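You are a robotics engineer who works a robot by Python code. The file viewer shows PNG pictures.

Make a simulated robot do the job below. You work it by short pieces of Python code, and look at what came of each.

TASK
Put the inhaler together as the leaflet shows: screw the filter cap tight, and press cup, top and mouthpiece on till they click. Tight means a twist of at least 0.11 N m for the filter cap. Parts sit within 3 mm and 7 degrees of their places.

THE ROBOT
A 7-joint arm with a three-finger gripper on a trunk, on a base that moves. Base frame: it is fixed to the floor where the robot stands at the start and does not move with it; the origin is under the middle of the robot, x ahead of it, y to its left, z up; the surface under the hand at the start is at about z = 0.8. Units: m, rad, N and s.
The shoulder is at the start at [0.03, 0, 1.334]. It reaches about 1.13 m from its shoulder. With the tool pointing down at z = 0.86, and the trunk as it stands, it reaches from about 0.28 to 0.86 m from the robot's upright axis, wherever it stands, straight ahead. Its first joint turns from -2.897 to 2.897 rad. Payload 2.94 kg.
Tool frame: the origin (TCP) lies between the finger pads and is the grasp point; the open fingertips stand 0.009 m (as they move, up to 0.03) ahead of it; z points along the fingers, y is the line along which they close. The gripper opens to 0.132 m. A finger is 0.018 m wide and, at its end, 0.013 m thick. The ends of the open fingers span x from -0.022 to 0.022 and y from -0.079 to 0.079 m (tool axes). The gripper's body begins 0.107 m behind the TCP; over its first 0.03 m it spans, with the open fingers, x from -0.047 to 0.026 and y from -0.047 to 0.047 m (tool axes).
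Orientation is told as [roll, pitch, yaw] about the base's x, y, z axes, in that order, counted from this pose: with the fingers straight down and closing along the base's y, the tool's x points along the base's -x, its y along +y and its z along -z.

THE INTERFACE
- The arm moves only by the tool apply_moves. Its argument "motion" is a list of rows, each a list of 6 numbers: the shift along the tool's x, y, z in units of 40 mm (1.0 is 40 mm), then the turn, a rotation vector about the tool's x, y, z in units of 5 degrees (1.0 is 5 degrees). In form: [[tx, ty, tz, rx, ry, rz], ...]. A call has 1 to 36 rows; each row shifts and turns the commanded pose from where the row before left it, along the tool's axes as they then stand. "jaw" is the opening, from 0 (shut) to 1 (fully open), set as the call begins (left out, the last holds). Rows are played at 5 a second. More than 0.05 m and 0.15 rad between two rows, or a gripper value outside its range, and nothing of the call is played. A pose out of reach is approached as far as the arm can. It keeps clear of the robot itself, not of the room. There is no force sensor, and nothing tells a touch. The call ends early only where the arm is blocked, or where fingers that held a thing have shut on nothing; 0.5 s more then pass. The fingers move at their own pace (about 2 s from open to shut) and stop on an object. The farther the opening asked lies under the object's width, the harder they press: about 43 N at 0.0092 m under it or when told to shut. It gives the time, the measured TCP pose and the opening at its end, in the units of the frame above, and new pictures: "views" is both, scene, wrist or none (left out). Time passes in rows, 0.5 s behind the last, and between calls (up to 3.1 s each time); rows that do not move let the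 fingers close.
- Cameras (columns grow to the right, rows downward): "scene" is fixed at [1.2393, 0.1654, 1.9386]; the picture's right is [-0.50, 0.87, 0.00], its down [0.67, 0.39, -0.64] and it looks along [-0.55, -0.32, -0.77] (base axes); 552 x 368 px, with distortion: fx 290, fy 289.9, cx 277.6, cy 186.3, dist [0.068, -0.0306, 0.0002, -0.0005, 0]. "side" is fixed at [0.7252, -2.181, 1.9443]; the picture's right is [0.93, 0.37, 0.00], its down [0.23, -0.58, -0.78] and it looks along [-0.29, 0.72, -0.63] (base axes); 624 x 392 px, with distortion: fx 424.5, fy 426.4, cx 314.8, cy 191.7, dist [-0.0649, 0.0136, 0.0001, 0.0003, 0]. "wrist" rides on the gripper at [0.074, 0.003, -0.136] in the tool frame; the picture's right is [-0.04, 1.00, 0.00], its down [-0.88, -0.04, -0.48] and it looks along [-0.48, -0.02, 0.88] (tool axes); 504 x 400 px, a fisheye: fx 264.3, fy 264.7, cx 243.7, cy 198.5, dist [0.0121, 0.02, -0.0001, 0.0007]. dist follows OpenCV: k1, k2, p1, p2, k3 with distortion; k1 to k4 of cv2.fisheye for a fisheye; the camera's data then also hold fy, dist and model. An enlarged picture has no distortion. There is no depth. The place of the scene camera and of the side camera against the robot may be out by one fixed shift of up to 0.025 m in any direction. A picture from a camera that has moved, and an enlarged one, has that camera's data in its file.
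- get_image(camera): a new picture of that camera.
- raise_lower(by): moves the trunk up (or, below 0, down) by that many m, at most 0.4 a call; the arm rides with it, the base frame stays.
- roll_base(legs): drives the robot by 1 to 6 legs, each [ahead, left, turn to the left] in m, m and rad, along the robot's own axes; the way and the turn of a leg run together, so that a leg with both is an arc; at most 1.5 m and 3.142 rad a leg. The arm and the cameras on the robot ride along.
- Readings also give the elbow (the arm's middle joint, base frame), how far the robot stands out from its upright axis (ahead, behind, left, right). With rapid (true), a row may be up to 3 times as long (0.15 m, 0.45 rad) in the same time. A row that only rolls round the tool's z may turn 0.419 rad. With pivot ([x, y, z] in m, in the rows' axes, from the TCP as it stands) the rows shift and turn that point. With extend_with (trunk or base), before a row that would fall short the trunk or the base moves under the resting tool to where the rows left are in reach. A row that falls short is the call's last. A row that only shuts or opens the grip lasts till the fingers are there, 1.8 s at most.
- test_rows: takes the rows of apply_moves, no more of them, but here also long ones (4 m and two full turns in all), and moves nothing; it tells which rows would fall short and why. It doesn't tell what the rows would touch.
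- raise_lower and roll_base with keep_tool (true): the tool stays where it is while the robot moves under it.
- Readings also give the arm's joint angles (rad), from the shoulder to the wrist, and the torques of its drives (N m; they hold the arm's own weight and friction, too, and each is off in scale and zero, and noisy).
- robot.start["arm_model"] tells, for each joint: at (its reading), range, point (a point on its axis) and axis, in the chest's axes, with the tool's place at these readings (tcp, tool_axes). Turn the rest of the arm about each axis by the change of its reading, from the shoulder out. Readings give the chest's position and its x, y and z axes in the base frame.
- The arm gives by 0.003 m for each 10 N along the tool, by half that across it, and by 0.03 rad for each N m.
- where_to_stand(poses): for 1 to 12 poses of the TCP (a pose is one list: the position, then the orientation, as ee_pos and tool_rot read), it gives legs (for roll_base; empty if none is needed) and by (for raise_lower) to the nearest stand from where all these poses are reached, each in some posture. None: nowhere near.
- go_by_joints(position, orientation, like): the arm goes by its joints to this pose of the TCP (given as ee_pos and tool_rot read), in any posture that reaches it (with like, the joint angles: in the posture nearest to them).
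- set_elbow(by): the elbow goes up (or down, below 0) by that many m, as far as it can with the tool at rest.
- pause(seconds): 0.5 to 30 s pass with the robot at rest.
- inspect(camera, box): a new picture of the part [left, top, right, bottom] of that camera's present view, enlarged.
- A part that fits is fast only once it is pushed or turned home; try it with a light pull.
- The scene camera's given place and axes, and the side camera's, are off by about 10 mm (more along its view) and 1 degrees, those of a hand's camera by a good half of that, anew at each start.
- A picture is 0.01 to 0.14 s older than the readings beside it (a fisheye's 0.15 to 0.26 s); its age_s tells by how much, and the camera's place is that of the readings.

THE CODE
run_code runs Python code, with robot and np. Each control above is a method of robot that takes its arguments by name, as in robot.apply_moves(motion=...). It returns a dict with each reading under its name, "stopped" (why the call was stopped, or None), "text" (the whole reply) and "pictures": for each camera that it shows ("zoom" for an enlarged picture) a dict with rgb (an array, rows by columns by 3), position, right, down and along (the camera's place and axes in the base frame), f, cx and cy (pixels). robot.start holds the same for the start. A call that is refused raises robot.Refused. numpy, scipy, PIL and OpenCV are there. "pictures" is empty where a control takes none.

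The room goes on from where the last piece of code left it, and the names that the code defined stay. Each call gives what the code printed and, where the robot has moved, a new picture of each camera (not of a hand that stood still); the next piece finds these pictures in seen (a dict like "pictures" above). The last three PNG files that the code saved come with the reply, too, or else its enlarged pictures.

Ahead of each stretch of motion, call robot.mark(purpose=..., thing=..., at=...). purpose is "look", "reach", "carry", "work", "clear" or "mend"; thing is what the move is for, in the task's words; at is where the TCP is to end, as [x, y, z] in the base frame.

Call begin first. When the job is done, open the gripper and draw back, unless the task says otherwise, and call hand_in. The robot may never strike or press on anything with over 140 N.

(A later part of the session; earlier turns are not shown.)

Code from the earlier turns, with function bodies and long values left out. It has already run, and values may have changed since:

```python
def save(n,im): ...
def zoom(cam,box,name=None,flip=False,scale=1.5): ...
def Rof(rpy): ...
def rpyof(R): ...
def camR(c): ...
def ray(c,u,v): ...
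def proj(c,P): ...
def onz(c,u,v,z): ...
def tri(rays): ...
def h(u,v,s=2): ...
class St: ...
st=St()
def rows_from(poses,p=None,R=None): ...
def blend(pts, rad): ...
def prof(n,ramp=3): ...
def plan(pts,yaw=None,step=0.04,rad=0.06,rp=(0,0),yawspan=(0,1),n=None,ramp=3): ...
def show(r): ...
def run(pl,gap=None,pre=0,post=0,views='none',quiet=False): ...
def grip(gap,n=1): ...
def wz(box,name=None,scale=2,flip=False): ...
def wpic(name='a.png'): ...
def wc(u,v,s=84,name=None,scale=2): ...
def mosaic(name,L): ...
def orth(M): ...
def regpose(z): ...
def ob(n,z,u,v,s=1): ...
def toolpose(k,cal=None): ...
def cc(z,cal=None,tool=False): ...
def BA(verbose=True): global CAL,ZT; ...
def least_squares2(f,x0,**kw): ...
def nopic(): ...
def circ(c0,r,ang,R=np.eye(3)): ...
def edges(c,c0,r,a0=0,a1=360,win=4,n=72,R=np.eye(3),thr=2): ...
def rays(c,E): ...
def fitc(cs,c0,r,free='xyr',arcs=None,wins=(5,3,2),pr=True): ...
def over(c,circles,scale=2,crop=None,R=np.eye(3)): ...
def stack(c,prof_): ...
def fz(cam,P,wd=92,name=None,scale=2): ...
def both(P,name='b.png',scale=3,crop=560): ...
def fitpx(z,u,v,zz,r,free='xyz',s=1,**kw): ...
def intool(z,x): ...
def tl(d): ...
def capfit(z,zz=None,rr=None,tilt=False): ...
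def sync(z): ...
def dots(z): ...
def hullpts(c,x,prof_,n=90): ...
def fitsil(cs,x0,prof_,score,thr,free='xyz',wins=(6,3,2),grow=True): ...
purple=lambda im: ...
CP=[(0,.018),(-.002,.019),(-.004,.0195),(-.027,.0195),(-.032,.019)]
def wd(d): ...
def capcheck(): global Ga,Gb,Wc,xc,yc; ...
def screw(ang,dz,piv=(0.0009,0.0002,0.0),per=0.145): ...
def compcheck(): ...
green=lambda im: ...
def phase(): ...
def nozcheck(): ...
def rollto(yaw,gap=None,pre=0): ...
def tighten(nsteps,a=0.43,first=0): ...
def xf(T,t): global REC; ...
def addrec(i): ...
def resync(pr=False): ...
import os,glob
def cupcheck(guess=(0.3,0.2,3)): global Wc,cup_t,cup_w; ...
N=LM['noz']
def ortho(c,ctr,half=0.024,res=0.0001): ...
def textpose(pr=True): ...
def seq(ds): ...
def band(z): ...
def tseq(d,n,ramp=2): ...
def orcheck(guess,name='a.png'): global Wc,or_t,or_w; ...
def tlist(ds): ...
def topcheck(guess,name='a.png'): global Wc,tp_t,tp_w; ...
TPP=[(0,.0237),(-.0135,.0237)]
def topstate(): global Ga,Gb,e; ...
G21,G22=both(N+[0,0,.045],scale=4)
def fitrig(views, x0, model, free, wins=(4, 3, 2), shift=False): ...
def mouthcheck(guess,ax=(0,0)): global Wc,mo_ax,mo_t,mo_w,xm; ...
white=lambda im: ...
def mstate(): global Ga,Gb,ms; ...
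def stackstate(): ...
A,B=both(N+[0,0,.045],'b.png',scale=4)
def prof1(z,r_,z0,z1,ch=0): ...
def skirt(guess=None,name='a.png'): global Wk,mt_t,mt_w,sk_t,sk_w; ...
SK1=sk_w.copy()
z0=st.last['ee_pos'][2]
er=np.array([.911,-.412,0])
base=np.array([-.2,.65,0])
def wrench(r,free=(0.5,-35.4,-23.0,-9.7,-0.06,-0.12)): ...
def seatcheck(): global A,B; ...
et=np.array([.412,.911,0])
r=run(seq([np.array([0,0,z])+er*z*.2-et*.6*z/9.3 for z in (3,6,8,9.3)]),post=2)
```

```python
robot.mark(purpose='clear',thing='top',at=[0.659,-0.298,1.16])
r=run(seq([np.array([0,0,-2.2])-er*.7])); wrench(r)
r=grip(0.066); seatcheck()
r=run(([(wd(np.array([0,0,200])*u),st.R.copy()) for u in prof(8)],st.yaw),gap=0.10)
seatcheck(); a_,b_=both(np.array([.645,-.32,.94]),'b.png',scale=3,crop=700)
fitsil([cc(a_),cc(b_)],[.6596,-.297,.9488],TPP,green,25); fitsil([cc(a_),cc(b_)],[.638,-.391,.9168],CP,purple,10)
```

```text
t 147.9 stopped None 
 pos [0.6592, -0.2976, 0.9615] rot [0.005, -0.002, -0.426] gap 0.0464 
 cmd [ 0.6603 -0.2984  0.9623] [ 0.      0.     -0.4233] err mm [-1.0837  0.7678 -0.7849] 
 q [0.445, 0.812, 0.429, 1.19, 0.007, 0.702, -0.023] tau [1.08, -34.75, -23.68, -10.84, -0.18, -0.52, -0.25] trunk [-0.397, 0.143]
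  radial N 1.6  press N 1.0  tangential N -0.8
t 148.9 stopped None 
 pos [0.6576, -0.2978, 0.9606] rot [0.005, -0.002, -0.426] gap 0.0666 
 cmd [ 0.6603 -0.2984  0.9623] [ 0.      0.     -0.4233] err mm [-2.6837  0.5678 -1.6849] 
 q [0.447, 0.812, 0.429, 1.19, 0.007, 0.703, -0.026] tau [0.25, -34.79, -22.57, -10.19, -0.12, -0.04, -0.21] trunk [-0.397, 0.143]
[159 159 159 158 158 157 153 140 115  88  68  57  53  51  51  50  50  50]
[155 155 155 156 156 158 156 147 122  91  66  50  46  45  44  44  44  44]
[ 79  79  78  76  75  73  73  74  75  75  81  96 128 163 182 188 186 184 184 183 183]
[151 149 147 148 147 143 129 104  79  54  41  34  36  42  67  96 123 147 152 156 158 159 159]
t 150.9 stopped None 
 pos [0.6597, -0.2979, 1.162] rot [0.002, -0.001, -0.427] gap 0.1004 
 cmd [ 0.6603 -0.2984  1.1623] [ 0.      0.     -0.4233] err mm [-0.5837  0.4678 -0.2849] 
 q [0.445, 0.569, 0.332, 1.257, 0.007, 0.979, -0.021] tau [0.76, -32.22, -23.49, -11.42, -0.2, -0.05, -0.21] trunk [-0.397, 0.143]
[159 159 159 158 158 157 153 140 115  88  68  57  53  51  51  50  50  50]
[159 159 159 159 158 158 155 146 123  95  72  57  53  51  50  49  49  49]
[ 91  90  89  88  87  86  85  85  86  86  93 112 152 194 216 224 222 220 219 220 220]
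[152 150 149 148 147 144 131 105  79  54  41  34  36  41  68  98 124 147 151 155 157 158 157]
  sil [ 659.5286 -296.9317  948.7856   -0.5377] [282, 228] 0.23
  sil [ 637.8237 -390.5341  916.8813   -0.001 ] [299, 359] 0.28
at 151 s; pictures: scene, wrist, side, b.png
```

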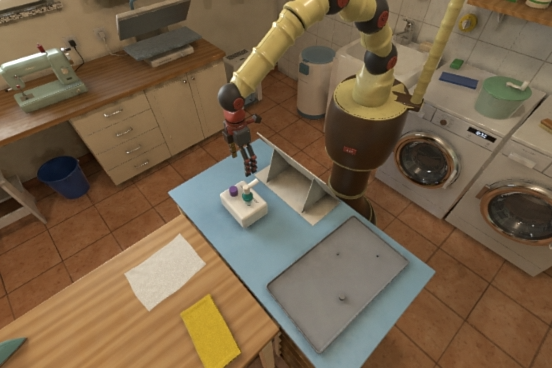

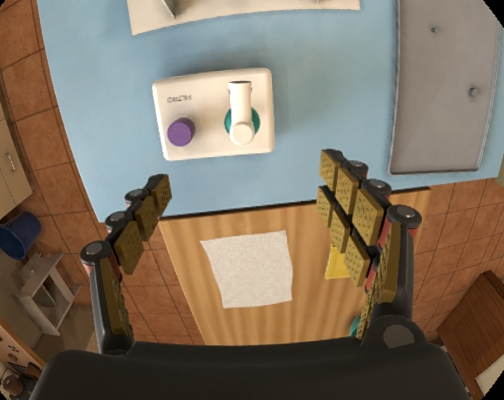

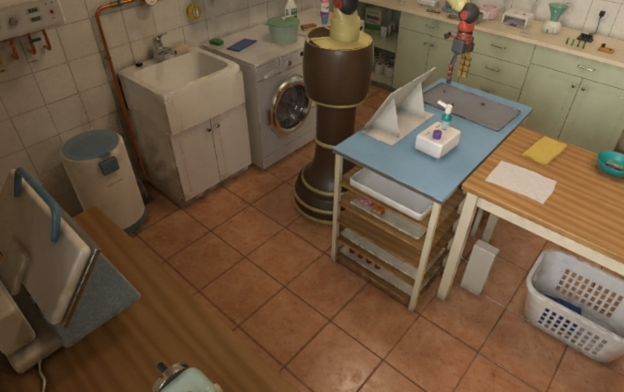

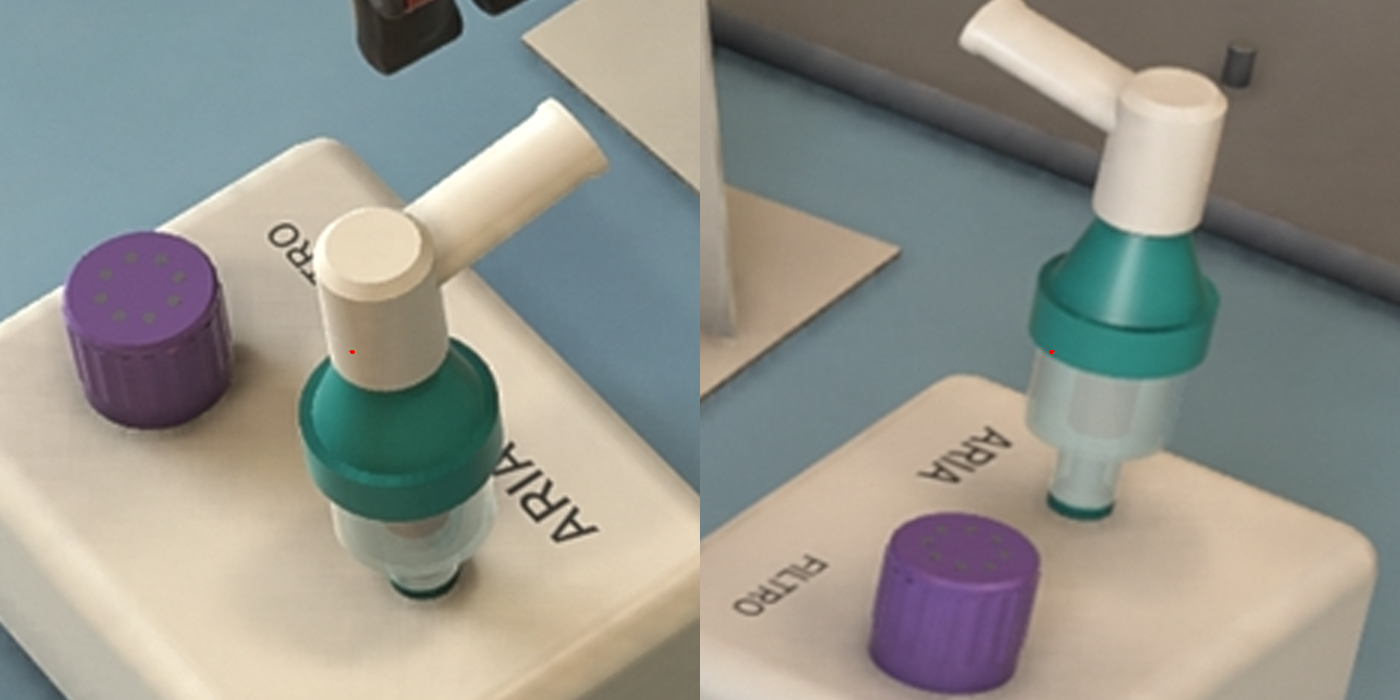

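```python
seatcheck(); os.remove('b.png')
Wf=wc(225,115,130,'a.png',2)
```

```text
[159 159 159 158 158 157 153 140 115  88  68  57  53  51  51  50  50  50]
[159 159 159 158 158 158 155 146 123  95  72  57  53  51  50  50  49  49]
[ 91  90  89  88  86  85  85  85  86  86  93 112 152 194 216 224 222 220 220 220 220]
[154 151 149 149 148 144 131 106  79  53  40  34  36  40  67  97 123 146 151 155 157 158 158]
at 151 s; pictures: a.png
```

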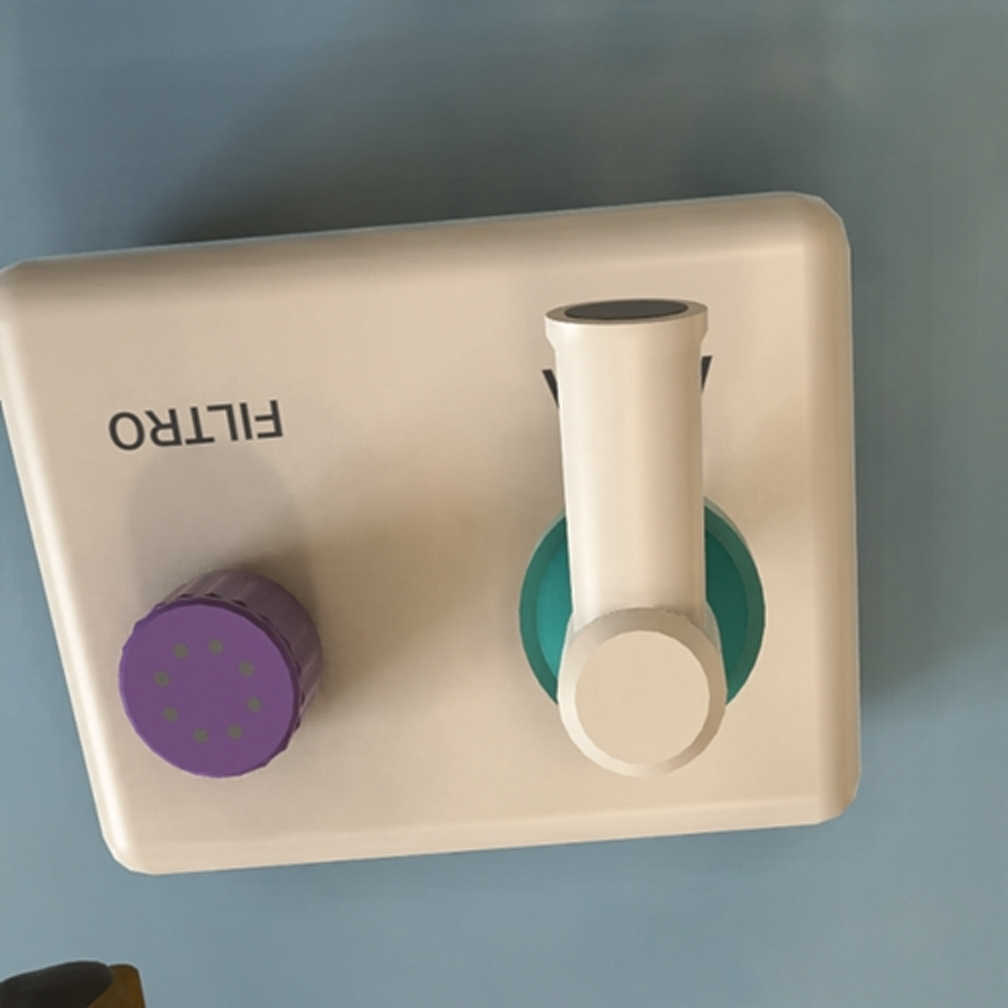

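Request:
hand_in()

```text
Handed in.
```

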